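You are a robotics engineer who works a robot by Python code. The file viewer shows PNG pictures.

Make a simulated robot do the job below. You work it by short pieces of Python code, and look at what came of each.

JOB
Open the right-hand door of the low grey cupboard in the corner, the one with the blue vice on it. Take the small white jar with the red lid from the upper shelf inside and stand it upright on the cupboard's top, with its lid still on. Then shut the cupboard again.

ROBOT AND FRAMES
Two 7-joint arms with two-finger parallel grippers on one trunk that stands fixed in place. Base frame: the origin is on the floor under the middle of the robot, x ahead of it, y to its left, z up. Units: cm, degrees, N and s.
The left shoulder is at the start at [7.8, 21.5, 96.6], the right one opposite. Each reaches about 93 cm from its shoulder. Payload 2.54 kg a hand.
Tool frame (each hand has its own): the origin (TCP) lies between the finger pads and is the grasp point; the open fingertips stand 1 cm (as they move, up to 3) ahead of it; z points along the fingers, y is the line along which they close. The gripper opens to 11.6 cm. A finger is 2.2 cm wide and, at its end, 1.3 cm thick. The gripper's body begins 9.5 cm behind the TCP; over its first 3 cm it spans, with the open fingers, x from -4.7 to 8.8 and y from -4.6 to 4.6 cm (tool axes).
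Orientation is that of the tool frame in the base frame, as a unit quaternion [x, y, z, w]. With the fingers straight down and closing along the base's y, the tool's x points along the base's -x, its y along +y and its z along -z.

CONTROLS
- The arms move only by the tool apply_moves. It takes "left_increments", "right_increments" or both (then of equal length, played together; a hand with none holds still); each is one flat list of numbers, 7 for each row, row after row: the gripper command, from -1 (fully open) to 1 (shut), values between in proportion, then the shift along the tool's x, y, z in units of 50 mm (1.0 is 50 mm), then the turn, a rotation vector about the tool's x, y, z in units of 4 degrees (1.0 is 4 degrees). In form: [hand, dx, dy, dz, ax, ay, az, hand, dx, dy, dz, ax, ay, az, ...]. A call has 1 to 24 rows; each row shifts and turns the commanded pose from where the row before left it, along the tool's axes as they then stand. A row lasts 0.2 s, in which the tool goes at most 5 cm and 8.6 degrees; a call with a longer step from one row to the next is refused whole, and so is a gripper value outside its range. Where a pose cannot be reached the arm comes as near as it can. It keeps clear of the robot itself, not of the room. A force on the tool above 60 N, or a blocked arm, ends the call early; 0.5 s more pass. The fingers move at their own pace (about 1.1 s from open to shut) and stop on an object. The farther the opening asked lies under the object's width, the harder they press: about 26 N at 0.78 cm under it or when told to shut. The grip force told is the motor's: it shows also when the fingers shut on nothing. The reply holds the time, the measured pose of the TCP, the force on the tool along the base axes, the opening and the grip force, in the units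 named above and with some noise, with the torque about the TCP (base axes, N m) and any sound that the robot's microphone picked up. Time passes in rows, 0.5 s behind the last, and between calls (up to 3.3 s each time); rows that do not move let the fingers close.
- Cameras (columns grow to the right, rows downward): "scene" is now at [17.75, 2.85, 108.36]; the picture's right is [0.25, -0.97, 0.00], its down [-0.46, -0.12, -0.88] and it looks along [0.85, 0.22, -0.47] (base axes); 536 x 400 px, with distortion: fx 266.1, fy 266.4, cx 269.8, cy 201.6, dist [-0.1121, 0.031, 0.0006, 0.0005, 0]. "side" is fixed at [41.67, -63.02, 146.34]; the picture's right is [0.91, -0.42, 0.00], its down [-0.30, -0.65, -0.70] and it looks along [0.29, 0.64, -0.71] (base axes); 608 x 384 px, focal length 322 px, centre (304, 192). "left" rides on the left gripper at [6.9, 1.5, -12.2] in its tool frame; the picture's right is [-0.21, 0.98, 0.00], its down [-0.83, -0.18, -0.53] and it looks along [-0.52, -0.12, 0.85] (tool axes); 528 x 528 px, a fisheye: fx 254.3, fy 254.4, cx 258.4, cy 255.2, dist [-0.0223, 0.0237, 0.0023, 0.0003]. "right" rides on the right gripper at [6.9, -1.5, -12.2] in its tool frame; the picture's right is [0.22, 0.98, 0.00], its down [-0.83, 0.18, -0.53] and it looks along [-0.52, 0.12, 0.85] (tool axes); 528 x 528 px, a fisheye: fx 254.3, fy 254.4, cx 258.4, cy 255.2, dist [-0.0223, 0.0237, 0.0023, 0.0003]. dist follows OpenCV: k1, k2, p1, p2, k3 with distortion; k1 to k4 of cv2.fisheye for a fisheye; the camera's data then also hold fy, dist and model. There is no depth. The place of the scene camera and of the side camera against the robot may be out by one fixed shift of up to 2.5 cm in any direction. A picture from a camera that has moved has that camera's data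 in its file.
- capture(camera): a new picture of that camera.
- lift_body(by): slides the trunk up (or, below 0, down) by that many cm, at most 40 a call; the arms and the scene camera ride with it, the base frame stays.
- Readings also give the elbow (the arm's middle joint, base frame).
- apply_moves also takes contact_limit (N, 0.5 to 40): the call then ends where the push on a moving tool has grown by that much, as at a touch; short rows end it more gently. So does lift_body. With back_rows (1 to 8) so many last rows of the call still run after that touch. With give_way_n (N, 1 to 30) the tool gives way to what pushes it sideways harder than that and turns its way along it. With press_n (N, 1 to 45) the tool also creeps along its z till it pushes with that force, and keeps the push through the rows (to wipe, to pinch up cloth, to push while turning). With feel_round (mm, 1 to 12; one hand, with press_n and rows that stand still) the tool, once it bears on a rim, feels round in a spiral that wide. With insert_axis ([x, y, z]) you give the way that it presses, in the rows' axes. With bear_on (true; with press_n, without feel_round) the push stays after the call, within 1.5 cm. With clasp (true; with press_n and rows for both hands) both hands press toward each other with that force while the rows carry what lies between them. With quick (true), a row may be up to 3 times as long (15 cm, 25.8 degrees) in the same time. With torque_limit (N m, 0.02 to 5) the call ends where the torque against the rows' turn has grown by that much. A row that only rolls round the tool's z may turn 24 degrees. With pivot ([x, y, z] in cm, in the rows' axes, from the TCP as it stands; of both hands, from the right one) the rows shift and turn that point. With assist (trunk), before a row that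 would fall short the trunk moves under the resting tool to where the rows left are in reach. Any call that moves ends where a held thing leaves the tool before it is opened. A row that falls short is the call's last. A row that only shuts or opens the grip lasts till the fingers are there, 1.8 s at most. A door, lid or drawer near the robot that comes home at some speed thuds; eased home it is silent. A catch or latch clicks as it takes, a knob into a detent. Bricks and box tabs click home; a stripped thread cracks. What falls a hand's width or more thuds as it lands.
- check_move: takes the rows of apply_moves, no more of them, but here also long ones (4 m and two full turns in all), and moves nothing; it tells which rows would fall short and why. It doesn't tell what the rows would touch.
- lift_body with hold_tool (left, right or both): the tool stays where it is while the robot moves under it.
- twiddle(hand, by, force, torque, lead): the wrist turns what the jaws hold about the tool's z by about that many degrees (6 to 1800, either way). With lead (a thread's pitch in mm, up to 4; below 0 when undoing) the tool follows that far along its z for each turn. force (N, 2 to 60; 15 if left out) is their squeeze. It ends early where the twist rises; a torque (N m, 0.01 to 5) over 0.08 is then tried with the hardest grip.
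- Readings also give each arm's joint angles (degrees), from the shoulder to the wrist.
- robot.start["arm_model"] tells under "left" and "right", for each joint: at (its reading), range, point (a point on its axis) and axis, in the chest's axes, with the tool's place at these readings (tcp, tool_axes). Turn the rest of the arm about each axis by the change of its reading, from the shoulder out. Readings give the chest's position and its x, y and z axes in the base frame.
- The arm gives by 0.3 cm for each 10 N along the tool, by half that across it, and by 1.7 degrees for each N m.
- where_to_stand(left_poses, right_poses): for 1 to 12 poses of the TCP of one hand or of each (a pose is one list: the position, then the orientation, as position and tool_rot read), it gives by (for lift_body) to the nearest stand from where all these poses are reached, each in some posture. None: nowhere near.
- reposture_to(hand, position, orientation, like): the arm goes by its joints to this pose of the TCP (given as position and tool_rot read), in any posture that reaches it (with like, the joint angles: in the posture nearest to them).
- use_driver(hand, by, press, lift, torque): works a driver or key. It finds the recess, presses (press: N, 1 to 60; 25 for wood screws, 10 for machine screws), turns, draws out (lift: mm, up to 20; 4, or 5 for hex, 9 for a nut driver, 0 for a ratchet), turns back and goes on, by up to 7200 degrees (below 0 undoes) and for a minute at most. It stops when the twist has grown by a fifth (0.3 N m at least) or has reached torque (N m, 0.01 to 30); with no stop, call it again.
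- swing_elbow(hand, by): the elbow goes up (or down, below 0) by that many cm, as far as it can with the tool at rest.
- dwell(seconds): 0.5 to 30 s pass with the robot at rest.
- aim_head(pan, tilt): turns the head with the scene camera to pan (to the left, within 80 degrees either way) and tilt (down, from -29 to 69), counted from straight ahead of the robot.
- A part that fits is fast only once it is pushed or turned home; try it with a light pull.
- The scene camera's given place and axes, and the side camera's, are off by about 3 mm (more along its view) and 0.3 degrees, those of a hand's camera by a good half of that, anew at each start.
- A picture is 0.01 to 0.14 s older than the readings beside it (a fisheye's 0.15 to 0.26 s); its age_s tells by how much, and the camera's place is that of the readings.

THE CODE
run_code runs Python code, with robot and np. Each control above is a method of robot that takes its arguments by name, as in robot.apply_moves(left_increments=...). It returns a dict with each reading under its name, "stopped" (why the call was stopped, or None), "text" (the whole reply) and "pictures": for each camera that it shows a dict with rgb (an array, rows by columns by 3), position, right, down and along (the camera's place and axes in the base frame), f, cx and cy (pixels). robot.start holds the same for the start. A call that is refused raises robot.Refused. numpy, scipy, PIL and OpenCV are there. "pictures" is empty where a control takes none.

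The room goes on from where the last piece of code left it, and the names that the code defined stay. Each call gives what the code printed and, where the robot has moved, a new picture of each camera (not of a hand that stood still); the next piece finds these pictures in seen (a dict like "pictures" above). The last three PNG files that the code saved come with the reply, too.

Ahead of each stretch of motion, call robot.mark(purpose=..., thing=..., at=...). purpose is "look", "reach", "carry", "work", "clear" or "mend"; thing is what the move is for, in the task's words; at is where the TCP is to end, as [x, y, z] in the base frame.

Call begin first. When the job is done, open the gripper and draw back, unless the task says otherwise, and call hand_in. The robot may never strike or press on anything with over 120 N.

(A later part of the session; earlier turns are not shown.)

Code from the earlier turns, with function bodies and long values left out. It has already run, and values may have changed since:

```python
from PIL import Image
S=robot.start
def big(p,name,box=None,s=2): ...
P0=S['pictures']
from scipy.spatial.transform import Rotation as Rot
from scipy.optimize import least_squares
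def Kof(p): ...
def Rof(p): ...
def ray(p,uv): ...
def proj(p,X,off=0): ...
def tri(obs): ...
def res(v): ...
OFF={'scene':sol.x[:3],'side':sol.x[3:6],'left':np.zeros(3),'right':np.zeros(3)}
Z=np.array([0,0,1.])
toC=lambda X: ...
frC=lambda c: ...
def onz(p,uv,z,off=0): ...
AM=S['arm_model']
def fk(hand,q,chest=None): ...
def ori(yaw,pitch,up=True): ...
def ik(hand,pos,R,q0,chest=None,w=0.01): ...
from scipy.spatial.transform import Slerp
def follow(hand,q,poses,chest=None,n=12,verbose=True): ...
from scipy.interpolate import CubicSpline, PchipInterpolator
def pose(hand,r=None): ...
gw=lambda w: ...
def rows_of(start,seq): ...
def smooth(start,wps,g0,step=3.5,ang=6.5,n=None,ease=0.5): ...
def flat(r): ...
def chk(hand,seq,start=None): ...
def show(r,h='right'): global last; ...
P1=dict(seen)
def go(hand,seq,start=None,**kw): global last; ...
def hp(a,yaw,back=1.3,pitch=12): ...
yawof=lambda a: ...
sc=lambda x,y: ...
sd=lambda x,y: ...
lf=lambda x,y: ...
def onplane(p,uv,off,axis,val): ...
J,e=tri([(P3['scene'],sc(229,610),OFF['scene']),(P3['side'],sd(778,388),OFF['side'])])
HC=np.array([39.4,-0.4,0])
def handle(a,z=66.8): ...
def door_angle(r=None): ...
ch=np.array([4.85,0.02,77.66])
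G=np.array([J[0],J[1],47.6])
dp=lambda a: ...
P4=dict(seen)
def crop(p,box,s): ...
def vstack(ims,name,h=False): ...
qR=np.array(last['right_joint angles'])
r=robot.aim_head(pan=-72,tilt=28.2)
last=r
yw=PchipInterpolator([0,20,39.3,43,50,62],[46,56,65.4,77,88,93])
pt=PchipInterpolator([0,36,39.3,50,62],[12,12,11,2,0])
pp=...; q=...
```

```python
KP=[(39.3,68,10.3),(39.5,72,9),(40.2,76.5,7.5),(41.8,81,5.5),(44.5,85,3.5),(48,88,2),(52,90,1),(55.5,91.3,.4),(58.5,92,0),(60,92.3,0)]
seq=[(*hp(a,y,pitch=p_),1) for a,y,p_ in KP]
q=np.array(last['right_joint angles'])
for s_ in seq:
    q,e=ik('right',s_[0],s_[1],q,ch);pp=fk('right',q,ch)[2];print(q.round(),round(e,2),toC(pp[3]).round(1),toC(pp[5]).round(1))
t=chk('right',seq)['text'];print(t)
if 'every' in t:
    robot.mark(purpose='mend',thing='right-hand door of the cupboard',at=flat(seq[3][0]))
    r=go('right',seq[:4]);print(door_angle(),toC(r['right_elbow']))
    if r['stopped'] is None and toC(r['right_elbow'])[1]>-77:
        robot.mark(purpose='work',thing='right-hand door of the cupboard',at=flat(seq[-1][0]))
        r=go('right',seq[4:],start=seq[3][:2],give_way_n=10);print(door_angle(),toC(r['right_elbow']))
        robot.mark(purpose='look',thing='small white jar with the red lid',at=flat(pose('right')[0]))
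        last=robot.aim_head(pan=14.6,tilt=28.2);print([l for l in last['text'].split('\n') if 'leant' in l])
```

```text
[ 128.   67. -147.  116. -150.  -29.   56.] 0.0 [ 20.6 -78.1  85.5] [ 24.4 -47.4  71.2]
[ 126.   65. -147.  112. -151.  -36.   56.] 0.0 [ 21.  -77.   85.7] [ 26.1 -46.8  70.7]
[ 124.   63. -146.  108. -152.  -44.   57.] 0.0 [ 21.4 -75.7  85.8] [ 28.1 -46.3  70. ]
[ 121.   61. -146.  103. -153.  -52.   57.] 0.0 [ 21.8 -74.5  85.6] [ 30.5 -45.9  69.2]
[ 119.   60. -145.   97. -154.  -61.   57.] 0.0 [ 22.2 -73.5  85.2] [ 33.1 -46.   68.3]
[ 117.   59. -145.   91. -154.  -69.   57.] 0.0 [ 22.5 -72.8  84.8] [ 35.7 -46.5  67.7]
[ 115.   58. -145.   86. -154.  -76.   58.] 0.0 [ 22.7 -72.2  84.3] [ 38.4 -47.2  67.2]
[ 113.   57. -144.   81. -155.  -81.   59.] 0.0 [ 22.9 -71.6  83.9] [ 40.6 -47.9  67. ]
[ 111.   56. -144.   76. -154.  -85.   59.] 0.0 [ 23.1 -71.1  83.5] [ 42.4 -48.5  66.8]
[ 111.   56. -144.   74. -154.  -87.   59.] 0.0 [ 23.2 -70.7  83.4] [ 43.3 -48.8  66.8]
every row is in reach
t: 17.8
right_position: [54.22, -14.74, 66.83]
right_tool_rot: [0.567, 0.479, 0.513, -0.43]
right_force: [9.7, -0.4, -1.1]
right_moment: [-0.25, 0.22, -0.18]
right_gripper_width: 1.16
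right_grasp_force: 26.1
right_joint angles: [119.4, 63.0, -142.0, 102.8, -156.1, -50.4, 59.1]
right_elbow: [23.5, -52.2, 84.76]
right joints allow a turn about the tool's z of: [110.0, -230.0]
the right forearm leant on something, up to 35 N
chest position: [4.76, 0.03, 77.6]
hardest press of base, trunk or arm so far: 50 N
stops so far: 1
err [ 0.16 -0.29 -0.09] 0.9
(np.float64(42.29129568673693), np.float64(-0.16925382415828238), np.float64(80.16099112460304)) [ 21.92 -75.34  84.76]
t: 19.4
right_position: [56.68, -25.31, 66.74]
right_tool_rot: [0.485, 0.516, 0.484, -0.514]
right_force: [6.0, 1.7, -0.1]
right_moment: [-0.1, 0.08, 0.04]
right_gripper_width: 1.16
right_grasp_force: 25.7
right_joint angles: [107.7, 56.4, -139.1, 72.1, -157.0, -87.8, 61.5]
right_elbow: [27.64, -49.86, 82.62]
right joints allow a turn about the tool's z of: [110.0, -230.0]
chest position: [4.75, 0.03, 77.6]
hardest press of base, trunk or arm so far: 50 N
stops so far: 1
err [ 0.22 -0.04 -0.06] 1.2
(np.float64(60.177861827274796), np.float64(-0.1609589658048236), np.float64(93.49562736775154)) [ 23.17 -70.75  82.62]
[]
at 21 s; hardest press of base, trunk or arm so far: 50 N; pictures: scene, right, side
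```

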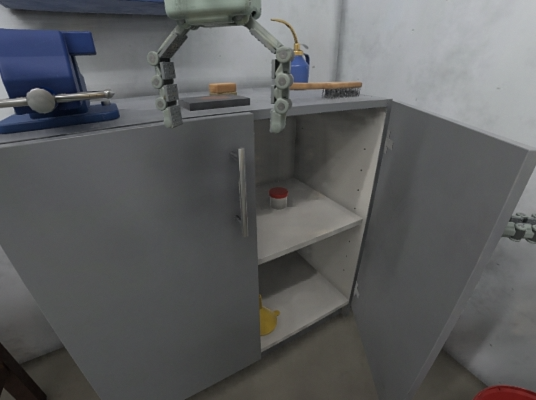

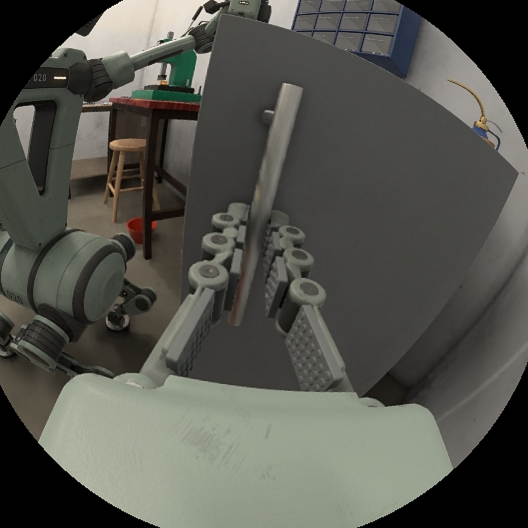

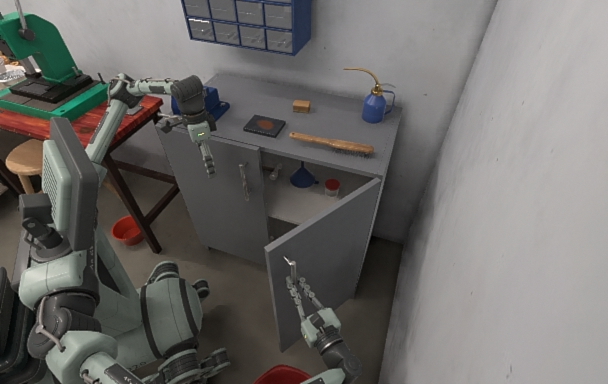

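```python
P5=dict(seen)
big(P5['scene'],'a.png',(250,170,310,230),16);big(P5['side'],'b.png',(280,155,360,215),14)
def sbox(P,lo,hi):
    d=np.maximum(np.array(lo)-P,P-np.array(hi));return np.linalg.norm(np.maximum(d,0),axis=1)+np.minimum(d.max(1),0)
def scyl(P,u,n,r,z0,z1):
    a=np.hypot(P[:,0]-u,P[:,1]-n)-r;b=np.maximum(z0-P[:,2],P[:,2]-z1);return np.hypot(np.maximum(a,0),np.maximum(b,0))+np.minimum(np.maximum(a,b),0)
def obst(P,da=60):
    Pd=Rot.from_euler('z',-da,degrees=True).apply(P-HC)+HC
    return dict(ldoor=sbox(P,(-40,-.1,9),(0.1,1.9,80)),lhandle=np.minimum(scyl(P,-4.55,-4,.6,58.7,75.5),sbox(P,(-5,-4,60.5),(-4.1,0,73.5))),
      top=sbox(P,(-40,1.8,78),(40,42,80)),shelf=sbox(P,(-38,3,43.3),(38,41,45.2)),side=sbox(P,(37.6,1.8,5),(40,42,80)),rdoor=sbox(Pd,(0,0,9),(39.6,1.9,80)),
      vice=np.minimum(sbox(P,(-36.5,3,80),(-21.5,22,92)),sbox(P,(-38,-1,82.5),(-20.5,3,86.5))),plate=sbox(P,(-8.8,7,80),(3,16.4,81.5)),brush=sbox(P,(8.3,5,80),(35,10.5,84.5)),
      block=sbox(P,(2,24.5,80),(7.8,29,83)),oil=sbox(P,(19,27,80),(38,35,98)),
      funnel=np.minimum.reduce([scyl(P,5.2,26.2,5.7,45,47),scyl(P,5.2,26.2,4,47,50),scyl(P,5.2,26.2,2,50,58),scyl(P,11.7,27,1.2,45,45.7)]),
      table=sbox(P,(-160,-11,67),(-59,42,72)),drawers=sbox(P,(-45,24,99),(6,43,150)))
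def links(hand,q,w=9,jar=None):
    p,R,pp=fk(hand,q,ch);L={}
    seg=lambda a,b,n:np.linspace(a,b,n)
    ea=np.cross(pp[3]-pp[1],pp[5]-pp[3]);ea/=np.linalg.norm(ea)
    q2=np.array(q,float);q2[5]=90;wa=np.cross(pp[5]-pp[4],fk(hand,q2,ch)[1][:,2]);wa/=np.linalg.norm(wa)
    ua=(pp[2]-pp[1])/np.linalg.norm(pp[2]-pp[1]);fa=(pp[4]-pp[5])/np.linalg.norm(pp[4]-pp[5])
    L['upper']=(seg(pp[1],pp[1]+33*ua,16),3);L['elbow']=(seg(pp[3]-3.5*ea,pp[3]+3.5*ea,3),5.2)
    L['fore']=(seg(pp[5],pp[5]+32*fa,33),2.4);L['wrist']=(seg(pp[5]-2.5*wa,pp[5]+2.5*wa,3),4)
    T=lambda v:p+np.array(v,float)@R.T
    L['neck']=(T(seg([0,0,-22],[0,0,-14],5)),3.8)
    L['body']=(T([[x,y,z] for x in(-2.6,2.6) for y in(-4.6,4.6) for z in(-9.5,-12,-14.5)]+[[-4.7,y,z] for y in(-2.5,2.5) for z in(-9.5,-15)]),0)
    L['cam']=(T([[7.7,1.5 if hand=='left' else -1.5,-13.3]]),2.8)
    tip=1+2*np.sqrt(max(0,1-(w/11.7)**2))
    L['fing']=(T([[x,s*y,z] for x in(-1.1,1.1) for s in(-1,1) for y,z in[(w/2,tip),(w/2+1.3,tip),(w/2+2.1,tip-2.5),(w/2+2.1,tip-5),(w/2+2.1,tip-7.5)]]),0)
    if jar is not None: L['jar']=(T([[0,0,1.6]]),jar)
    return L,pp
def clear(hand,q,w=9,jar=None,da=60,k=3):
    L,pp=links(hand,q,w,jar);out=[]
    for n,(P,r) in L.items():
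        for o,d in obst(toC(P),da).items(): out.append((round(float(d.min()-r),1),n,o))
    return sorted(out)[:k],pp
def sim(hand,seq,q=None,jar=None,every=1,da=60):
    q=np.array(last[hand+'_joint angles']) if q is None else q
    for i,(p,R,g) in enumerate(seq):
        q,e=ik(hand,p,R,q,ch);c,pp=clear(hand,q,(1-g)*5.8 if g<.9 else 5.5,jar,da)
        if i%every==0 or i==len(seq)-1: print(i,p.round(),q.round(),round(e,2),'el',pp[3].round(),' '.join(f'{a}:{b}/{c_}' for a,b,c_ in c))
    return q
def byw(wr,yaw,pitch):
    R=ori(yaw,pitch);return np.array(wr,float)+23.5*R[:,2],R
Rj=ori(29,21);g=G-1.6*Rj[:,2];print('wrist',g-23.5*Rj[:,2])
st=pose('left')
for sgn in (1,-1):
    w=[(np.array([48,11,73.]),ori(90*sgn,75),-1),(*byw([43,1,70],5,40),gw(9)),(*byw([55,1,64],15,27),gw(9)),(g-7*Rj[:,2],Rj,gw(9)),(g,Rj,gw(9))]
    seq=smooth(st,w,-1,step=2,ang=8,ease=0);sim('left',seq,every=2)
```

```text
wrist [71.3   7.44 56.6 ]
0 [46. 15. 81.] [ 126.   41.  -91.  100.  122. -108.   56.] 0.0 el [30. 43. 94.] -0.1:elbow/vice 4.6:fore/vice 5.6:upper/vice
2 [46. 15. 80.] [ 124.   39.  -90.   99.  121. -110.   42.] 0.0 el [32. 42. 94.] -1.0:elbow/vice 3.7:fore/vice 4.3:upper/vice
4 [46. 14. 79.] [ 121.   36.  -89.   99.  119. -111.   28.] 0.0 el [33. 41. 93.] -1.7:elbow/vice 3.2:upper/vice 3.3:fore/vice
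6 [47. 13. 77.] [ 118.   34.  -89.   99.  116. -112.   14.] 0.0 el [34. 39. 92.] -2.5:elbow/vice 2.0:fing/lhandle 2.5:upper/vice
8 [47. 12. 75.] [ 116.   32.  -88.  100.  113. -113.    0.] 0.0 el [36. 38. 91.] -3.3:elbow/vice 1.7:fing/lhandle 1.9:upper/vice
10 [48. 11. 73.] [ 113.   29.  -88.  101.  109. -113.  -14.] 0.0 el [37. 37. 90.] -3.8:elbow/vice 1.3:upper/vice 2.2:elbow/ldoor
12 [49. 10. 71.] [ 112.   27.  -90.  104.  101. -111.  -24.] 0.0 el [38. 36. 90.] -3.6:elbow/vice 1.3:upper/vice 1.8:elbow/ldoor
14 [50.  8. 68.] [ 110.   24.  -93.  108.   91. -107.  -32.] 0.0 el [39. 34. 89.] -3.2:elbow/vice 1.1:elbow/ldoor 1.4:upper/vice
16 [52.  6. 64.] [ 108.   21.  -98.  111.   80. -102.  -40.] 0.0 el [40. 32. 88.] -2.8:elbow/vice 0.3:elbow/ldoor 1.3:fore/vice
18 [55.  5. 60.] [ 106.   19. -105.  113.   68.  -95.  -48.] 0.0 el [40. 31. 87.] -2.5:elbow/vice -0.4:elbow/ldoor 1.2:elbow/top
20 [58.  3. 57.] [ 105.   18. -111.  113.   56.  -88.  -56.] 0.0 el [41. 30. 86.] -2.5:elbow/vice -1.0:elbow/ldoor 0.7:elbow/top
22 [60.  3. 55.] [ 104.   19. -117.  113.   45.  -79.  -65.] 0.0 el [41. 31. 85.] -2.9:elbow/vice -1.6:elbow/ldoor 0.1:elbow/top
24 [64.  3. 54.] [ 103.   18. -119.  108.   40.  -76.  -66.] 0.0 el [41. 30. 84.] -2.5:elbow/vice -1.7:elbow/ldoor 0.1:elbow/top
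26 [67.  4. 54.] [ 101.   16. -121.  101.   37.  -75.  -65.] 0.0 el [42. 30. 83.] -1.7:elbow/vice -1.6:elbow/ldoor 0.3:elbow/top
28 [72.  5. 54.] [  99.   14. -122.   94.   34.  -73.  -65.] 0.0 el [42. 29. 82.] -1.2:elbow/ldoor -0.8:elbow/vice 0.7:elbow/top
30 [75.  6. 53.] [  97.   13. -123.   86.   31.  -71.  -65.] 0.0 el [42. 28. 81.] -0.7:elbow/ldoor -0.1:elbow/vice 1.2:elbow/top
32 [78.  9. 53.] [  95.   11. -124.   77.   31.  -70.  -65.] 0.0 el [42. 27. 79.] -0.2:elbow/ldoor 1.0:elbow/vice 1.8:fore/lhandle
34 [81. 12. 52.] [  92.   10. -124.   69.   31.  -69.  -65.] 0.0 el [43. 26. 78.] 0.3:elbow/ldoor 0.3:fore/lhandle 2.2:elbow/vice
36 [84. 14. 51.] [  89.    7. -125.   58.   31.  -66.  -66.] 0.0 el [43. 24. 76.] -0.9:fore/lhandle 1.3:elbow/ldoor 3.4:fore/ldoor
38 [87. 16. 50.] [  85.    4. -125.   46.   32.  -60.  -69.] 0.01 el [43. 23. 73.] -1.7:fore/lhandle 2.1:fore/ldoor 2.7:elbow/ldoor
40 [90. 18. 48.] [  78.   -2. -124.   24.   34.  -49.  -76.] 0.02 el [42. 19. 70.] -0.9:fore/lhandle 1.1:fing/shelf 1.7:fore/ldoor
0 [46. 15. 81.] [ 128.   42.  -93.  100.  124. -106.   71.] 0.0 el [30. 43. 94.] 0.5:elbow/vice 5.1:fore/vice 6.3:upper/vice
2 [46. 15. 80.] [ 128.   42.  -96.  101.  126. -102.   85.] 0.0 el [29. 44. 94.] 0.5:elbow/vice 5.0:fore/vice 6.3:elbow/ldoor
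4 [46. 14. 79.] [128.  43. -98. 101. 127. -98.  99.] 0.0 el [29. 44. 94.] 0.5:elbow/vice 4.8:fore/vice 6.1:elbow/ldoor
6 [47. 13. 77.] [ 128.   44. -101.  103.  127.  -93.  114.] 0.0 el [29. 44. 94.] 0.6:elbow/vice 4.5:fore/vice 5.8:elbow/ldoor
8 [47. 12. 75.] [ 128.   45. -104.  104.  127.  -88.  129.] 0.0 el [29. 45. 93.] 0.8:elbow/vice 4.2:fore/vice 5.6:elbow/ldoor
10 [48. 11. 74.] [ 128.   45. -107.  106.  126.  -82.  144.] 0.0 el [29. 45. 93.] 0.9:elbow/vice 3.8:fing/lhandle 4.0:fore/vice
12 [49. 10. 71.] [ 129.   47. -110.  113.  120.  -71.  160.] 0.0 el [28. 46. 93.] 1.9:elbow/vice 2.4:fing/lhandle 4.1:fore/vice
14 [50.  9. 68.] [ 147.   38. -136.  119.  123.  -45.  172.] 0.04 el [ 25.  42. 101.] 1.7:fing/lhandle 4.3:body/lhandle 5.9:fing/ldoor
16 [52.  7. 65.] [ 148.   27. -147.  116.  135.  -29.  172.] 4.56 el [ 26.  36. 104.] 2.6:body/lhandle 2.8:fing/lhandle 4.1:neck/lhandle
18 [54.  5. 61.] [ 140.   26. -147.  109.  140.  -23.  172.] 10.63 el [ 30.  36. 101.] -0.1:body/lhandle 0.8:neck/lhandle 2.2:wrist/ldoor
20 [57.  4. 58.] [ 130.   26. -147.  103.  146.  -12.  172.] 15.7 el [34. 36. 97.] -2.7:neck/lhandle -2.5:wrist/lhandle -1.0:wrist/ldoor
22 [59.  3. 56.] [ 109.   33. -147.  123.  164.   54.  142.] 15.86 el [37. 40. 86.] -6.0:elbow/vice -2.9:fore/vice -1.8:elbow/ldoor
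24 [62.  3. 55.] [ 30.   1. -39. 111. 164.  96.  40.] 0.11 el [27. 21. 48.] 7.1:fing/ldoor 7.8:fing/lhandle 9.7:body/lhandle
26 [66.  3. 54.] [ 32.   2. -38. 105. 162.  90.  42.] 0.0 el [28. 21. 49.] 6.9:fing/ldoor 8.4:fing/shelf 8.6:fing/lhandle
28 [70.  4. 54.] [ 35.   2. -38.  97. 159.  84.  46.] 0.0 el [29. 21. 50.] 6.7:fing/ldoor 6.7:fing/shelf 8.7:body/ldoor
30 [74.  6. 54.] [ 37.   1. -37.  89. 157.  78.  49.] 0.0 el [30. 21. 51.] 6.3:fing/shelf 7.8:fing/ldoor 8.5:body/ldoor
32 [77.  8. 53.] [ 40.   1. -37.  81. 153.  73.  54.] 0.0 el [32. 21. 52.] 5.8:fing/shelf 8.2:fore/lhandle 8.4:body/ldoor
34 [80. 10. 52.] [ 43.   1. -36.  73. 150.  70.  58.] 0.0 el [33. 21. 53.] 5.1:fing/shelf 6.2:fore/lhandle 7.3:body/shelf
36 [83. 13. 51.] [ 46.   0. -35.  64. 147.  67.  64.] 0.0 el [34. 21. 55.] 4.3:fing/shelf 4.4:fore/lhandle 5.5:body/shelf
38 [86. 15. 50.] [ 51.  -1. -35.  52. 144.  62.  70.] 0.0 el [36. 20. 57.] 2.8:fore/lhandle 3.3:fing/shelf 4.2:body/shelf
40 [89. 17. 49.] [ 57.  -3. -35.  37. 143.  54.  75.] 0.01 el [38. 19. 60.] 1.1:fore/lhandle 1.9:fing/shelf 2.8:body/shelf
41 [90. 18. 48.] [ 62.  -5. -36.  24. 141.  48.  81.] 0.02 el [39. 17. 63.] 0.8:fore/lhandle 1.1:fing/shelf 2.0:body/shelf
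at 21 s; hardest press of base, trunk or arm so far: 50 N; pictures: a.png, b.png
```

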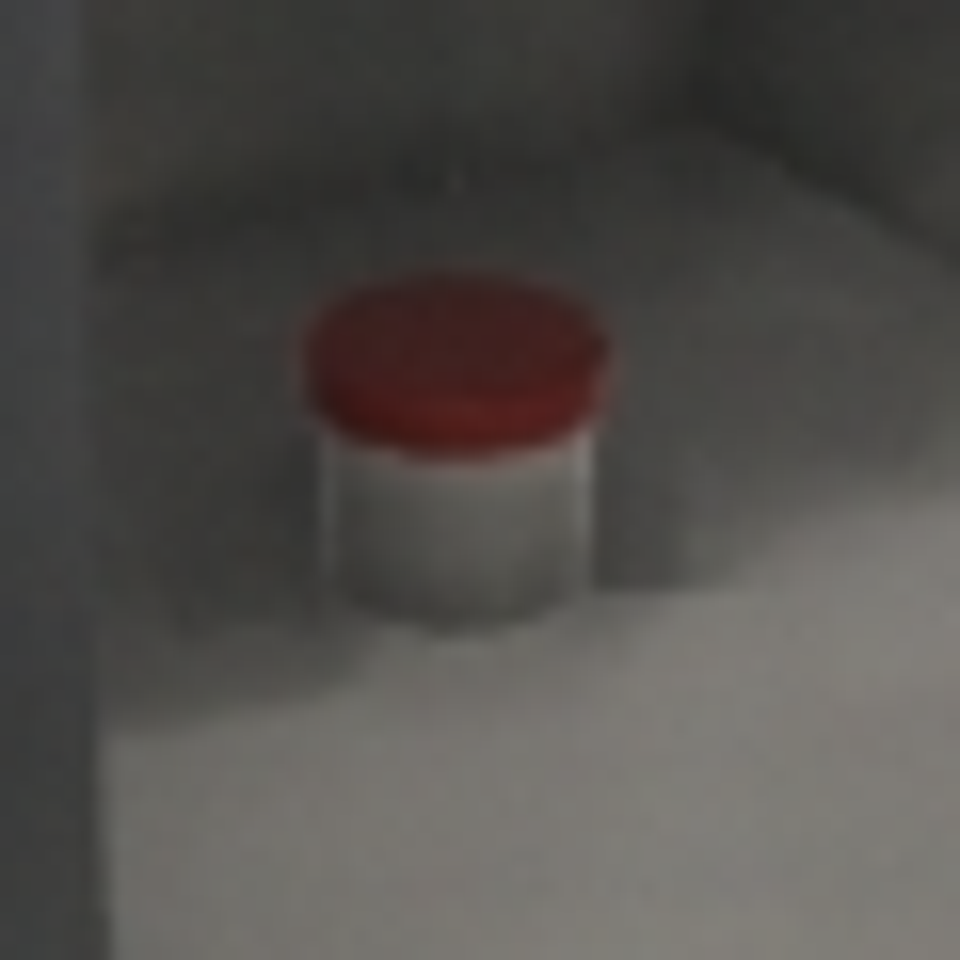

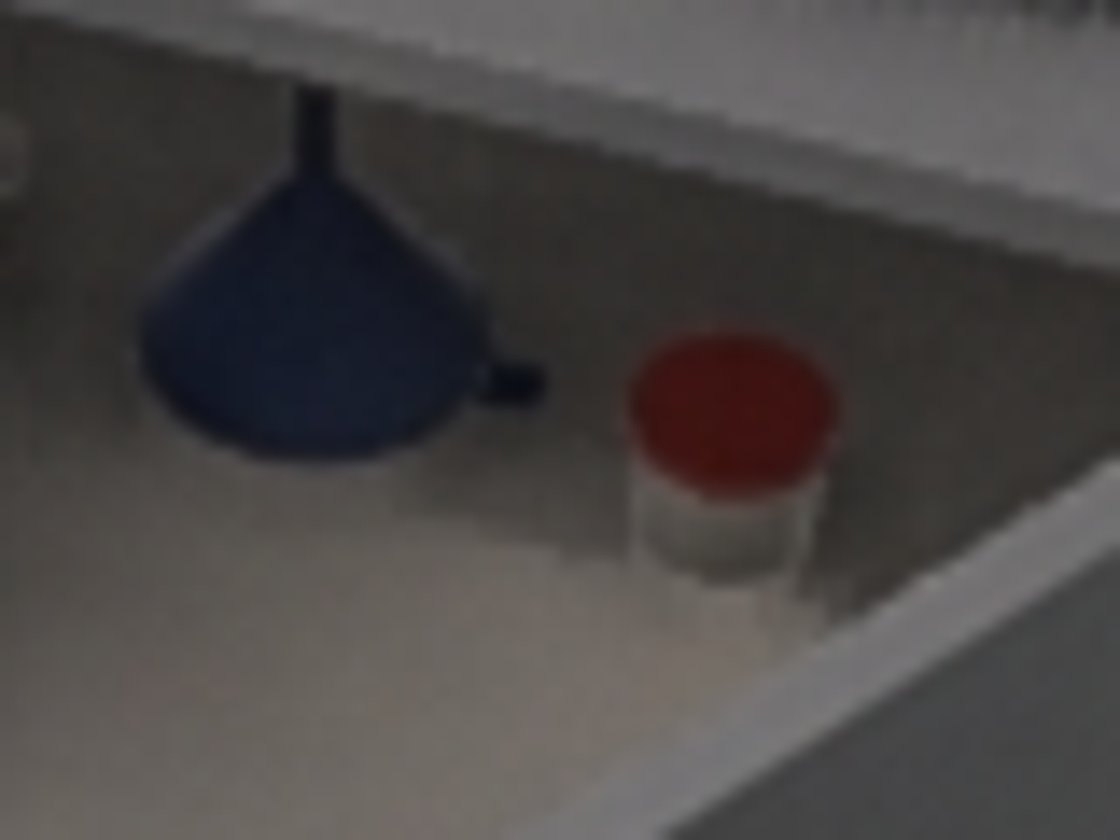

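```python
_links=links
def links(hand,q,w=9,jar=None):
    L,pp=_links(hand,q,w,jar)
    ea=np.cross(pp[3]-pp[1],pp[5]-pp[3]);ea/=np.linalg.norm(ea);a=np.cross(ea,Z+.01);a/=np.linalg.norm(a);b=np.cross(ea,a)
    L['elbow']=(np.array([pp[3]+h*ea+4*(np.cos(t)*a+np.sin(t)*b) for h in(-4.6,-2.3,0,2.3,4.6) for t in np.arange(16)*np.pi/8]),0.9)
    return L,pp
def ik3(hand,pos,R,q0,q3):
    lo,hi=np.array(AM[hand]['range']).T; q0=np.clip(q0,lo+.1,hi-.1)
    def f(q):
        p,r,_=fk(hand,q,ch); return np.r_[p-pos,30*Rot.from_matrix(r@R.T).as_rotvec(),0.002*(q-q0),.3*(q[2]-q3)]
    s=least_squares(f,q0,bounds=(lo,hi)); return s.x,np.linalg.norm(s.fun[:6])
L_,_=links('right',np.array([129.2,67.4,-147.6,118.0,-148.1,-25.8,54.3]));print('elbow rim n at touch',toC(L_['elbow'][0])[:,1].min()-.9)
for yaw in (26,29.5):
  Rj=ori(yaw,21);g=G-1.6*Rj[:,2]
  for back in (0,2,5,12):
    q=np.array([78,-2,-124,24,34,-49,-76.])
    for q3 in (-146,-90,-45,-20,0,20,40):
        q,e=ik3('left',g-back*Rj[:,2],Rj,q,q3);c,pp=clear('left',q,9,k=9)
        c=[x for x in c if x[2] not in('shelf','funnel')][:2]
        if q3 not in(-90,-45): print(yaw,back,q.round(),round(e,2),pp[3].round(),c)
```

```text
elbow rim n at touch -85.01673702659926
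26 0 [  84.   -3. -146.   31.   49.  -44.  -67.] 0.0 [42. 19. 73.] [(-1.1, 'fore', 'lhandle'), (1.3, 'fore', 'ldoor')]
26 0 [  57.   -6.  -20.   31.  -49.  -44. -108.] 0.0 [38. 17. 60.] [(1.2, 'fore', 'lhandle'), (2.6, 'fore', 'ldoor')]
26 0 [  56.  -11.   -0.   31.  -66.  -39. -113.] 0.0 [37. 15. 60.] [(2.8, 'fore', 'lhandle'), (3.7, 'fore', 'ldoor')]
26 0 [  57.  -17.   20.   31.  -84.  -34. -115.] 0.0 [37. 12. 61.] [(4.1, 'fore', 'lhandle'), (4.6, 'fore', 'ldoor')]
26 0 [  60.  -21.   40.   31. -103.  -29. -115.] 0.0 [37. 10. 62.] [(5.3, 'fore', 'ldoor'), (5.3, 'fore', 'lhandle')]
26 2 [  89.   -1. -146.   41.   46.  -49.  -62.] 0.0 [43. 20. 75.] [(-1.1, 'fore', 'lhandle'), (1.7, 'fore', 'ldoor')]
26 2 [  52.   -6.  -20.   41.  -46.  -49. -114.] 0.0 [36. 17. 58.] [(2.2, 'fore', 'lhandle'), (3.6, 'fore', 'ldoor')]
26 2 [  51.  -13.   -0.   41.  -62.  -42. -120.] 0.0 [36. 14. 58.] [(4.1, 'fore', 'lhandle'), (4.8, 'fore', 'ldoor')]
26 2 [  52.  -20.   20.   41.  -79.  -35. -124.] 0.0 [35. 10. 59.] [(5.7, 'fore', 'lhandle'), (5.8, 'fore', 'ldoor')]
26 2 [  58.  -23.   39.   34. -101.  -30. -117.] 1.14 [37.  9. 62.] [(6.2, 'fore', 'ldoor'), (6.2, 'fore', 'lhandle')]
26 5 [  94.    1. -146.   53.   44.  -54.  -57.] 0.0 [43. 21. 78.] [(-0.6, 'fore', 'lhandle'), (2.9, 'fore', 'ldoor')]
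26 5 [  47.   -6.  -20.   53.  -45.  -54. -119.] 0.0 [34. 17. 55.] [(3.6, 'fore', 'lhandle'), (5.2, 'fore', 'ldoor')]
26 5 [  45.  -15.   -0.   53.  -60.  -46. -127.] 0.0 [33. 12. 55.] [(5.5, 'wrist', 'ldoor'), (5.8, 'fore', 'lhandle')]
26 5 [  47.  -23.   18.   51.  -73.  -37. -132.] 0.54 [33.  8. 57.] [(5.3, 'wrist', 'ldoor'), (6.9, 'fore', 'lhandle')]
26 5 [  59.  -23.   37.   32. -102.  -33. -114.] 3.74 [37.  9. 62.] [(7.0, 'fore', 'lhandle'), (7.3, 'fore', 'ldoor')]
26 12 [ 103.    1. -146.   72.   44.  -64.  -50.] 0.0 [42. 21. 84.] [(2.2, 'fore', 'lhandle'), (3.1, 'elbow', 'vice')]
26 12 [  38.   -8.  -20.   72.  -46.  -63. -127.] 0.0 [30. 16. 51.] [(6.5, 'body', 'ldoor'), (7.0, 'wrist', 'ldoor')]
26 12 [  35.  -22.   -0.   72.  -60.  -51. -138.] 0.0 [28.  8. 52.] [(6.5, 'body', 'ldoor'), (6.8, 'wrist', 'ldoor')]
26 12 [  37.  -23.    7.   70.  -59.  -46. -142.] 2.6 [29.  8. 53.] [(4.2, 'wrist', 'ldoor'), (5.7, 'neck', 'ldoor')]
26 12 [  42.  -23.   14.   64.  -58.  -40. -146.] 5.9 [31.  8. 55.] [(2.2, 'wrist', 'ldoor'), (4.5, 'neck', 'ldoor')]
29.5 0 [  81.   -6. -146.   23.   54.  -46.  -72.] 0.0 [42. 17. 71.] [(0.5, 'fore', 'lhandle'), (2.7, 'fore', 'ldoor')]
29.5 0 [  61.   -8.  -20.   23.  -54.  -46. -101.] 0.0 [39. 16. 63.] [(2.0, 'fore', 'lhandle'), (3.7, 'fore', 'ldoor')]
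29.5 0 [  60.  -12.   -0.   23.  -72.  -42. -104.] 0.0 [39. 14. 62.] [(3.3, 'fore', 'lhandle'), (4.5, 'fore', 'ldoor')]
29.5 0 [  61.  -16.   20.   23.  -91.  -38. -105.] 0.0 [38. 12. 63.] [(4.4, 'fore', 'lhandle'), (5.2, 'fore', 'ldoor')]
29.5 0 [  63.  -19.   40.   23. -111.  -34. -104.] 0.0 [38. 11. 64.] [(5.4, 'fore', 'lhandle'), (5.9, 'fore', 'ldoor')]
29.5 2 [  87.   -4. -146.   36.   51.  -50.  -65.] 0.0 [43. 18. 74.] [(0.2, 'fore', 'lhandle'), (2.9, 'fore', 'ldoor')]
29.5 2 [  55.   -8.  -20.   36.  -50.  -51. -108.] 0.0 [37. 16. 59.] [(2.9, 'fore', 'lhandle'), (4.6, 'fore', 'ldoor')]
29.5 2 [  54.  -14.   -0.   36.  -67.  -45. -113.] 0.0 [36. 13. 59.] [(4.7, 'fore', 'lhandle'), (5.8, 'fore', 'ldoor')]
29.5 2 [  55.  -20.   20.   36.  -85.  -39. -115.] 0.0 [36. 10. 60.] [(6.2, 'fore', 'lhandle'), (6.8, 'fore', 'ldoor')]
29.5 2 [  60.  -23.   40.   30. -107.  -34. -110.] 0.66 [37.  9. 63.] [(7.0, 'fore', 'lhandle'), (7.3, 'fore', 'ldoor')]
29.5 5 [  92.   -2. -146.   48.   49.  -56.  -60.] 0.0 [43. 19. 77.] [(0.6, 'fore', 'lhandle'), (4.0, 'fore', 'ldoor')]
29.5 5 [  49.   -8.  -20.   48.  -49.  -56. -114.] 0.0 [35. 16. 56.] [(4.4, 'fore', 'lhandle'), (6.3, 'fore', 'ldoor')]
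29.5 5 [  48.  -16.   -0.   48.  -65.  -48. -120.] 0.0 [34. 12. 56.] [(6.6, 'fore', 'lhandle'), (7.4, 'wrist', 'ldoor')]
29.5 5 [  50.  -23.   18.   46.  -81.  -41. -122.] 0.6 [34.  8. 58.] [(7.4, 'wrist', 'ldoor'), (7.8, 'fore', 'lhandle')]
29.5 5 [  62.  -23.   38.   26. -110.  -39. -105.] 3.14 [37.  9. 64.] [(8.1, 'fore', 'lhandle'), (8.7, 'fore', 'ldoor')]
29.5 12 [ 101.   -2. -146.   67.   49.  -65.  -52.] 0.0 [42. 19. 83.] [(3.2, 'fore', 'lhandle'), (4.7, 'elbow', 'vice')]
29.5 12 [  40.  -10.  -20.   67.  -50.  -65. -123.] 0.0 [31. 15. 52.] [(8.1, 'body', 'ldoor'), (8.5, 'fore', 'lhandle')]
29.5 12 [  37.  -23.   -0.   67.  -66.  -53. -131.] 0.05 [29.  8. 53.] [(8.1, 'body', 'ldoor'), (8.7, 'wrist', 'ldoor')]
29.5 12 [  40.  -23.    6.   64.  -65.  -48. -134.] 2.86 [30.  8. 54.] [(6.3, 'wrist', 'ldoor'), (7.5, 'body', 'ldoor')]
29.5 12 [  72.  -22.   40.    2. -122.  -57.  -88.] 7.94 [40. 10. 69.] [(6.6, 'wrist', 'rdoor'), (7.5, 'neck', 'rdoor')]
at 21 s; hardest press of base, trunk or arm so far: 50 N; pictures: none, as the robot has not moved
```

```python
for nm,a,b in [('Lmotor',(264,33),(403,103)),('Rmotor',(96,93),(238,56)),('front',(168,97),(325,116))]:
    print(nm,tri([(P1['left'],a),(P1['right'],b)]))
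X,e=tri([(P0['side'],(294,54.5),OFF['side']),(P0['scene'],(216,92),OFF['scene'])]);print('drawer corner',toC(X),e)
print('head top?',[onz(P5['side'],uv,z,OFF['side']).round() for uv,z in [((57,118),108),((80,187),108),((100,185),85),((88,250),85)]])
big(P5['right'],'a.png',(0,0,280,390),4)
```

```text
Lmotor (array([17.62, 22.76, 29.47]), [1.01, 1.01])
Rmotor (array([ 19.23, -21.66,  32.59]), [0.41, 0.41])
front (array([29.56, -0.24, 40.69]), [0.63, 0.63])
drawer corner [  2.76  26.06 100.25] [0.03, 0.03]
head top? [array([ 20.,   7., 108.]), array([ 24., -16., 108.]), array([18., 13., 85.]), array([15., -8., 85.])]
at 21 s; hardest press of base, trunk or arm so far: 50 N; pictures: a.png
```

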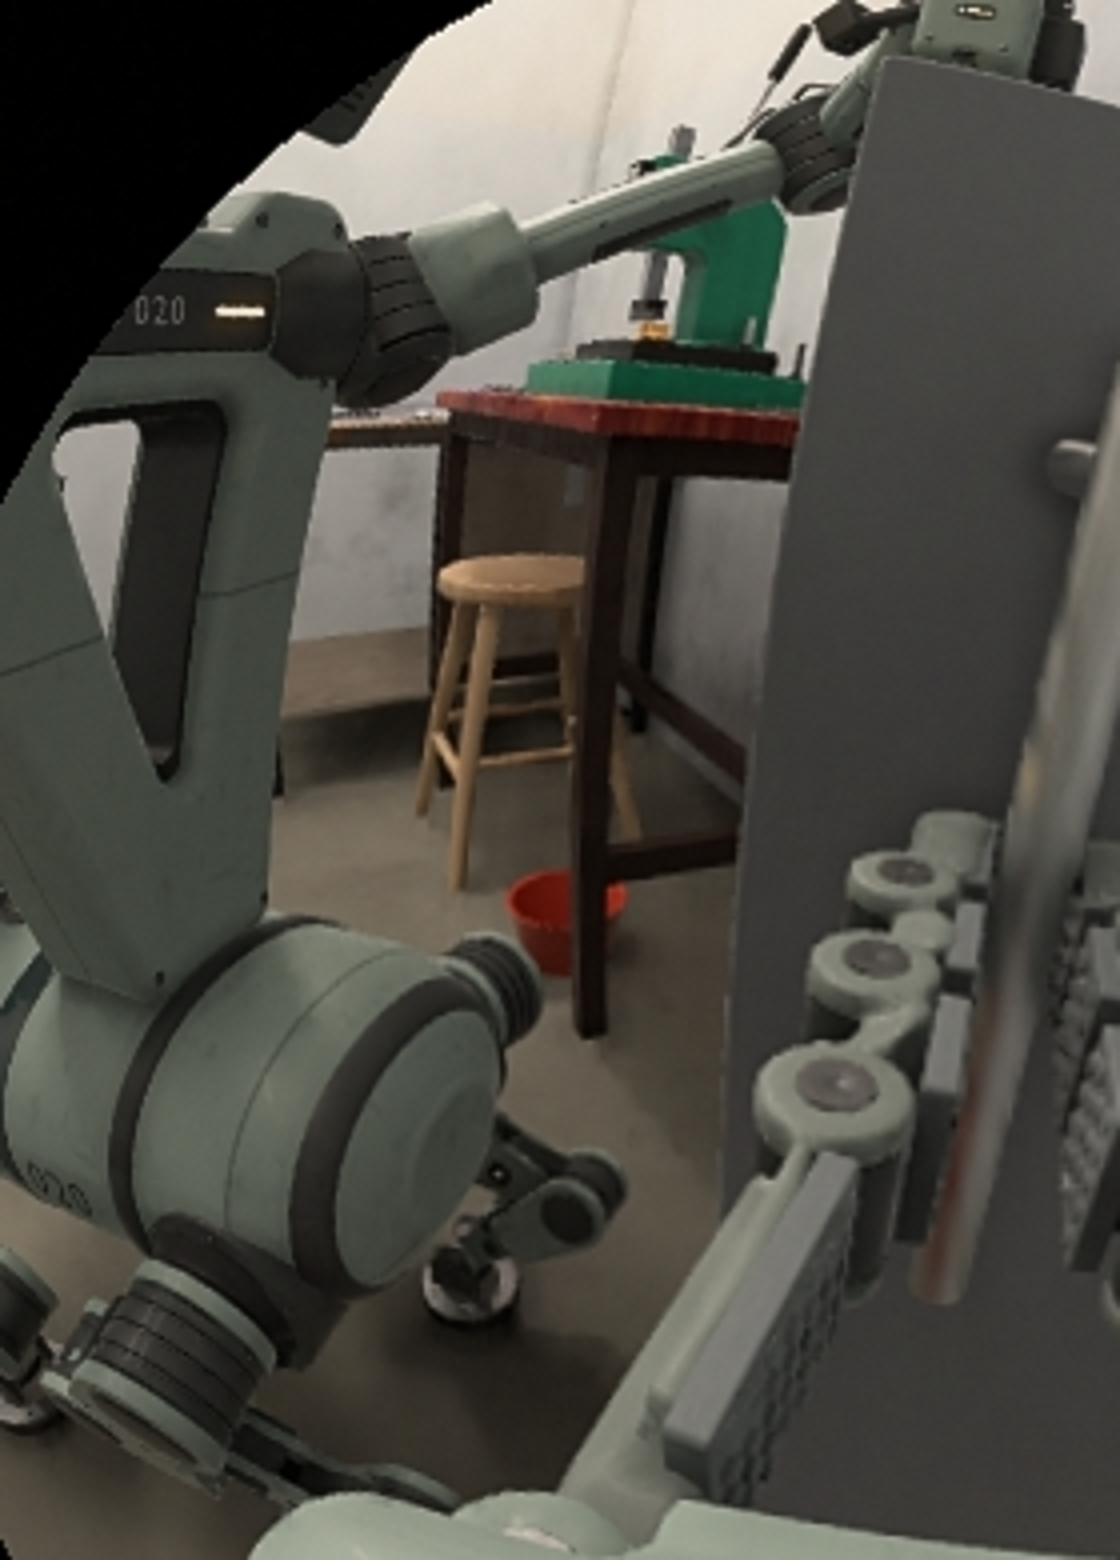

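```python
import time
from scipy.optimize import minimize
def fkb(hand,Q,chest):
    m=AM[hand];Q=np.atleast_2d(Q);n=len(Q);R=np.tile(np.eye(3),(n,1,1));t=np.zeros((n,3));pts=[];axs=[]
    for i in range(7):
        p=np.array(m['point'][i]);a=np.array(m['axis'][i]);a=a/np.linalg.norm(a)
        pts.append(R@p+t+chest);axs.append(R@a)
        Ri=Rot.from_rotvec(np.outer(np.radians(Q[:,i]-m['at'][i]),a)).as_matrix()
        t=t+np.einsum('nij,nj->ni',R,p-Ri@p);R=R@Ri
    return R@np.array(m['tcp'])+t+chest,R@np.array(m['tool_axes']).T,np.stack(pts,1),np.stack(axs,1)
def cloud(hand,Q,chest,w=9,jar=False):
    p,R,pp,ax=fkb(hand,Q,chest);P=[];r=[];nm=[]
    def add(n,X,rad):
        P.append(X);r.extend([rad]*X.shape[1]);nm.extend([n]*X.shape[1])
    un=lambda v:v/np.linalg.norm(v,axis=1,keepdims=True)
    line=lambda o,d,s:o[:,None]+d[:,None]*np.array(s,float)[None,:,None]
    ua=un(pp[:,2]-pp[:,1]);fa=un(pp[:,4]-pp[:,5]);ea=ax[:,3];b=np.cross(ea,ua)
    add('upper',line(pp[:,1],ua,[20,24,28,32]),3)
    add('elbow',np.concatenate([line(pp[:,3]+4*(np.cos(t)*ua+np.sin(t)*b),ea,[-4.6,0,4.6]) for t in np.arange(12)*np.pi/6],1),.9)
    add('fore',line(pp[:,5],fa,np.arange(3,32,1.5)),2.4);add('wrist',line(pp[:,5],ax[:,5],[-2.5,0,2.5]),4)
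    T=lambda v:p[:,None]+np.einsum('nij,kj->nki',R,np.array(v,float))
    add('neck',T([[0,0,z] for z in(-20,-17,-14.5)]),3.8)
    add('body',T([[x,y,z] for x in(-2.6,2.6) for y in(-4.6,4.6) for z in(-9.5,-12,-14.5)]+[[-4.7,y,z] for y in(-2.5,2.5) for z in(-9.5,-15)]),0)
    add('cam',T([[7.7,1.5 if hand=='left' else -1.5,-13.3]]),2.8)
    tip=1+2*np.sqrt(max(0,1-(w/11.7)**2))
    add('fing',T([[x,s*y,z] for x in(-1.1,1.1) for s in(-1,1) for y,z in[(w/2,tip),(w/2+1.3,tip),(w/2+2.1,tip-2.5),(w/2+2.1,tip-5),(w/2+2.1,tip-7.5)]]),0)
    if jar: add('jar',T([[0,0,1.6]]),4)
    return np.concatenate(P,1),np.array(r),nm,p,R,pp
def allob(P,chest,da=60,selfb=True):
    D=obst(toC(P),da);Pc=toC(P)
    D['bench']=sbox(Pc,(-6,-200,70),(57,-84,88));D['wall']=57.3-Pc[:,0]
    if selfb:
        B=P-[0,0,chest[2]-77.66]
        D['head']=sbox(B,(5,-16,84),(24,17,108));D['trunk']=sbox(B,(-5,-14,45),(13,14,84))
        D['drum']=np.linalg.norm(B-np.stack([np.clip(B[:,0],-18,18),0*B[:,0],35+0*B[:,0]],1),axis=1)-14
    return D
def report(hand,Q,chest=None,w=9,jar=False,da=60,k=3,skip=()):
    chest=ch if chest is None else chest
    P,r,nm,p,R,pp=cloud(hand,Q,chest,w,jar)
    for i in range(len(P)):
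        D=allob(P[i],chest,da);o=sorted((round(float((d-r).min()),1),nm[int((d-r).argmin())],n) for n,d in D.items() if n not in skip)[:k]
        print(np.round(np.atleast_2d(Q)[i]).astype(int),'tcp',p[i].round().astype(int),'el',pp[i,3].round().astype(int),' '.join(f'{a}:{b}/{c}' for a,b,c in o))
qL=np.array(last['left_joint angles'])
Rj=ori(28,26);G=np.array([J[0],J[1],47.4]);g=G-1.7*Rj[:,2];print('d',np.linalg.norm(g-23.5*Rj[:,2]-[7.85,21.52,77.66]))
pE,RE=np.array([72,6,56.]),ori(18,26)
def route(qa,qv,qb): return np.r_[np.linspace(qa,qv,10),np.linspace(qv,qb,20)[1:]]
def cost(qv,qb):
    Q=route(qL,qv,qb);P,r,nm,p,R,pp=cloud('left',Q,ch,11.6)
    D=np.minimum.reduce(list(allob(P.reshape(-1,3),ch).values())).reshape(len(Q),-1)-r
    c=D.min(1);need=np.minimum(5,c[0]+np.arange(len(Q))*.5)
    return 20*np.sum(np.maximum(0,need-c)**2)+np.linalg.norm(np.diff(p,axis=0),axis=1).sum()+.15*np.linalg.norm(np.diff(Q,axis=0),axis=1).sum()
lo,hi=np.array(AM['left']['range']).T;best=[]
for q0 in ([35,-10,-20,85,-50,-70,-125],[35,-10,-20,85,130,70,55]):
    qb,e=ik3('left',pE,RE,np.array(q0,float),-18)
    t0=time.time();x0=qL*.7+qb*.3;x0[:2]=[118,0]
    s_=minimize(cost,x0,args=(qb,),method='L-BFGS-B',bounds=list(zip(lo+4,hi-4)),options=dict(eps=.05,maxiter=60))
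    print(s_.fun,time.time()-t0);best.append((s_.x,qb));report('left',route(qL,s_.x,qb)[::2],w=11.6)
```

```text
d 68.09585714256555
1973.9128785292362 4.7798261642456055
[ 128   42  -92  100  123 -107   63] tcp [46 15 82] el [30 43 94] 1.8:elbow/vice 6.2:fing/ldoor 8.1:fing/top
[ 130   36  -86   97  111 -106   52] tcp [49 12 88] el [30 40 97] 3.2:elbow/vice 9.2:fing/ldoor 10.3:fing/top
[ 133   29  -80   94   99 -106   41] tcp [51  8 95] el [31 37 99] 5.8:elbow/vice 9.7:wrist/head 13.7:elbow/ldoor
[ 135   23  -74   90   87 -105   29] tcp [ 51   4 103] el [ 31  34 101] 7.1:fore/head 9.2:elbow/vice 15.5:upper/trunk
[ 138   17  -67   87   75 -104   18] tcp [ 50   0 111] el [ 30  30 103] 5.1:fore/head 12.8:elbow/vice 14.3:upper/trunk
[ 133   12  -62   86   63 -102    4] tcp [ 51  -3 113] el [ 32  27 102] 5.8:upper/head 12.6:elbow/vice 13.5:upper/trunk
[122   9 -57  87  51 -99 -13] tcp [ 57  -6 110] el [37 25 97] 4.7:upper/head 8.1:elbow/vice 13.3:upper/trunk
[110   5 -52  87  39 -95 -30] tcp [ 61  -8 106] el [40 23 91] 3.9:upper/head 5.2:elbow/vice 8.5:elbow/ldoor
[ 98   2 -47  88  27 -91 -46] tcp [ 65  -9 101] el [42 21 84] 3.2:elbow/vice 4.3:upper/head 6.0:elbow/ldoor
[ 86  -2 -42  89  15 -88 -63] tcp [69 -9 96] el [43 19 77] 4.4:elbow/ldoor 6.3:elbow/top 6.5:upper/head
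[ 74  -5 -38  90   3 -84 -80] tcp [72 -8 90] el [42 17 70] 6.4:elbow/ldoor 7.9:elbow/lhandle 8.3:fing/rdoor
[ 62  -8 -33  90  -9 -80 -97] tcp [74 -6 83] el [39 15 63] 4.3:fing/top 7.1:fing/rdoor 7.8:fing/brush
[  50  -12  -28   91  -21  -77 -114] tcp [75 -2 75] el [35 13 57] 3.7:fing/rdoor 6.1:fing/top 7.5:upper/trunk
[  38  -15  -23   92  -33  -73 -130] tcp [75  2 66] el [30 11 53] 3.3:elbow/drum 4.2:upper/trunk 6.7:fing/rdoor
[  27  -19  -18   93  -45  -69 -147] tcp [72  6 56] el [24 10 49] -2.3:elbow/drum 0.5:upper/trunk 5.1:fing/ldoor
2041.832783842758 4.349178791046143
[ 128   42  -92  100  123 -107   63] tcp [46 15 82] el [30 43 94] 1.8:elbow/vice 6.2:fing/ldoor 8.1:fing/top
[130  36 -91  98 123 -96  61] tcp [47  8 84] el [31 40 97] 3.1:elbow/vice 9.1:fing/lhandle 10.4:fing/ldoor
[132  30 -90  96 123 -85  59] tcp [48  0 87] el [31 37 99] 5.2:elbow/vice 11.1:cam/head 13.1:elbow/ldoor
[135  24 -90  94 124 -74  56] tcp [47 -8 90] el [ 31  34 101] 8.2:elbow/vice 9.5:upper/head 13.6:fing/rdoor
[137  18 -89  92 124 -63  54] tcp [ 45 -16  93] el [ 31  30 102] 7.6:upper/head 11.4:elbow/vice 12.6:fing/rdoor
[132  13 -85  91 125 -50  52] tcp [ 42 -23  95] el [ 33  27 101] 6.0:upper/head 10.7:fing/rdoor 10.8:elbow/vice
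[120   9 -77  91 126 -37  50] tcp [ 39 -29  97] el [38 25 96] 4.8:upper/head 6.5:elbow/vice 12.0:elbow/ldoor
[109   6 -70  92 127 -24  48] tcp [ 37 -32 101] el [41 23 90] 4.1:upper/head 4.7:elbow/vice 6.9:elbow/ldoor
[ 97   2 -62  92 128 -10  46] tcp [ 39 -31 106] el [43 21 83] 3.6:elbow/vice 4.6:upper/head 5.7:elbow/ldoor
[ 85  -1 -55  92 129   3  43] tcp [ 45 -27 110] el [43 19 76] 4.8:elbow/ldoor 6.7:elbow/top 6.7:upper/head
[ 74  -5 -48  92 130  16  41] tcp [ 54 -22 109] el [42 17 69] 6.7:elbow/ldoor 7.8:elbow/lhandle 9.7:upper/head
[ 62  -8 -40  92 131  29  39] tcp [ 64 -14 103] el [39 15 63] 8.3:wrist/rdoor 9.7:elbow/lhandle 9.9:elbow/ldoor
[ 50 -12 -33  92 133  43  37] tcp [72 -7 91] el [35 13 57] 6.5:fing/rdoor 7.4:upper/trunk 10.0:elbow/drum
[ 38 -15 -25  92 134  56  35] tcp [75  0 74] el [30 11 52] 2.3:fing/top 3.1:elbow/drum 4.2:upper/trunk
[ 27 -19 -18  93 135  69  33] tcp [72  6 56] el [24 10 49] -2.3:elbow/drum 0.5:upper/trunk 5.1:fing/ldoor
at 21 s; hardest press of base, trunk or arm so far: 50 N; pictures: none, as the robot has not moved
```

```python
def dik(hand,q,p1,R1,chest,it=4):
    lo,hi=np.array(AM[hand]['range']).T;q=np.array(q,float)
    for _ in range(it):
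        p,R,pp,ax=[a[0] for a in fkb(hand,q,chest)]
        e=np.r_[p1-p,30*Rot.from_matrix(R1@R.T).as_rotvec()]
        Jm=np.r_[np.cross(ax,p-pp).T,30*ax.T];act=np.ones(7)
        for k in range(3):
            Ja=Jm*act;dq=np.degrees(Ja.T@np.linalg.solve(Ja@Ja.T+.3*np.eye(6),e))
            bad=((q+dq>hi)&(q>hi-.01))|((q+dq<lo)&(q<lo+.01))
            if not bad.any():break
            act[bad]=0
        m=np.abs(dq).max();q=np.clip(q+dq*min(1,12/max(m,1e-9)),lo,hi)
    return q,np.linalg.norm(e)
def track(hand,seq,q=None,chest=None,it=4):
    q=np.array(last[hand+'_joint angles']) if q is None else q;chest=ch if chest is None else chest;Q=[];E=[]
    for s_ in seq:
        q,e=dik(hand,q,s_[0],s_[1],chest,it);Q.append(q);E.append(e)
    return np.array(Q),np.array(E)
st0=(np.array([38.75,-12.52,83.61]),np.diag([-1,1,-1.]));Rg=ori(43,12)
sq=smooth(st0,[(np.array([50.5,-3,73.]),Slerp([0,1],Rot.from_matrix([st0[1],Rg]))(0.65).as_matrix(),0),(np.array([56.85,5.46,68.4]),Rg,0)],-1,n=24,ease=.6)
print(track('right',sq,np.array(S['right_joint angles']))[0][-1],'actual [67.6, 41.2, -74.1, 126.8, -164.0, 44.8, 61.9]')
st=pose('left');pE,RE=byw([52,-9.5,67],27,26)
rv=Rot.from_matrix(RE@st[1].T).as_rotvec();print(np.degrees(rv))
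def mk(x,n=24):
    s=np.linspace(0,1,n+1)[1:];s=.6*s+.4*(3*s**2-2*s**3)
    b1=(3*s*(1-s)**2)[:,None];b2=(3*s**2*(1-s))[:,None]
    P=st[0]+(pE-st[0])*s[:,None]+b1*x[0:3]+b2*x[3:6]
    Rr=Rot.from_rotvec((b1*x[6:9]+b2*x[9:12])/20)*Rot.from_rotvec(s[:,None]*rv)*Rot.from_matrix(st[1])
    return list(zip(P,Rr.as_matrix(),-1+(gw(9)+1)*s))
def cost(x):
    sq=mk(x,14);Q,E=track('left',sq,qL,it=3);P,r,nm,p,R,pp=cloud('left',Q,ch,11)
    c=(np.minimum.reduce(list(allob(P.reshape(-1,3),ch).values())).reshape(len(Q),-1)-r).min(1)
    need=np.minimum(5,2+np.arange(len(Q))*.8)
    return 5*np.sum(np.maximum(0,need-c)**2)+.03*np.sum(x**2)+.3*np.sum(np.maximum(0,np.abs(Q[:,5])-108)**2)
t0=time.time();s_=minimize(cost,np.zeros(12),method='L-BFGS-B',options=dict(eps=.02,maxiter=25));xo=s_.x;print(xo,s_.fun,time.time()-t0)
seq=mk(xo);Q,E=track('left',seq);print(E.max());report('left',Q[1::2],w=11)
rw=rows_of(st,seq);print(np.linalg.norm(rw[:,1:4],axis=1).max()*5,np.linalg.norm(rw[:,4:],axis=1).max()*4)
```

```text
[  62.82   40.17  -69.13  127.01 -162.41   45.94   56.5 ] actual [67.6, 41.2, -74.1, 126.8, -164.0, 44.8, 61.9]
[  82.65   20.02 -132.4 ]
[  0.25 -10.53   8.02  -8.02   4.44  25.04  -1.22 -12.71  -9.03   2.56
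   5.64 -19.1 ] 123.16514868315134 22.330159187316895
9.449170423537265e-07
[ 127   36  -91  100  117 -107   54] tcp [47 13 82] el [31 41 95] 1.7:elbow/vice 6.2:fing/ldoor 7.7:fing/lhandle
[ 127   31  -91   99  111 -107   43] tcp [49 10 82] el [33 38 97] 2.8:elbow/vice 6.5:fing/ldoor 6.9:fing/lhandle
[ 127   25  -91   98  105 -109   28] tcp [50  8 82] el [34 34 97] 4.6:elbow/vice 7.4:fing/ldoor 8.1:fing/lhandle
[ 128   20  -93   98   98 -109   12] tcp [52  7 83] el [34 32 98] 6.1:elbow/vice 8.2:fing/ldoor 8.5:upper/head
[ 128   18  -95   99   91 -108   -4] tcp [54  6 82] el [35 30 99] 7.0:elbow/vice 7.6:upper/head 9.9:fing/ldoor
[ 128   17  -97  102   84 -106  -21] tcp [55  5 82] el [35 30 98] 7.2:upper/head 7.3:elbow/vice 8.8:fing/lhandle
[ 127   16 -101  104   78 -102  -35] tcp [57  5 80] el [35 29 98] 6.4:fing/lhandle 6.9:elbow/vice 7.1:upper/head
[ 125   16 -105  106   71  -97  -46] tcp [60  5 77] el [36 29 97] 5.6:fing/lhandle 6.1:elbow/vice 7.0:upper/head
[ 122   14 -111  105   65  -92  -52] tcp [62  4 73] el [37 28 95] 5.4:elbow/vice 5.7:fing/ldoor 6.3:fing/lhandle
[ 117   10 -116  101   58  -88  -55] tcp [65  3 68] el [39 26 93] 4.3:elbow/vice 4.9:upper/head 6.6:fing/ldoor
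[ 111    3 -122   93   53  -86  -56] tcp [68  2 62] el [41 22 89] 3.2:upper/head 3.6:elbow/vice 7.3:wrist/rdoor
[ 104   -3 -126   81   50  -84  -56] tcp [71  0 57] el [42 18 85] 1.9:upper/head 4.2:wrist/rdoor 6.4:elbow/vice
3.2493276703766156 9.935269360669427
at 21 s; hardest press of base, trunk or arm so far: 50 N; pictures: none, as the robot has not moved
```

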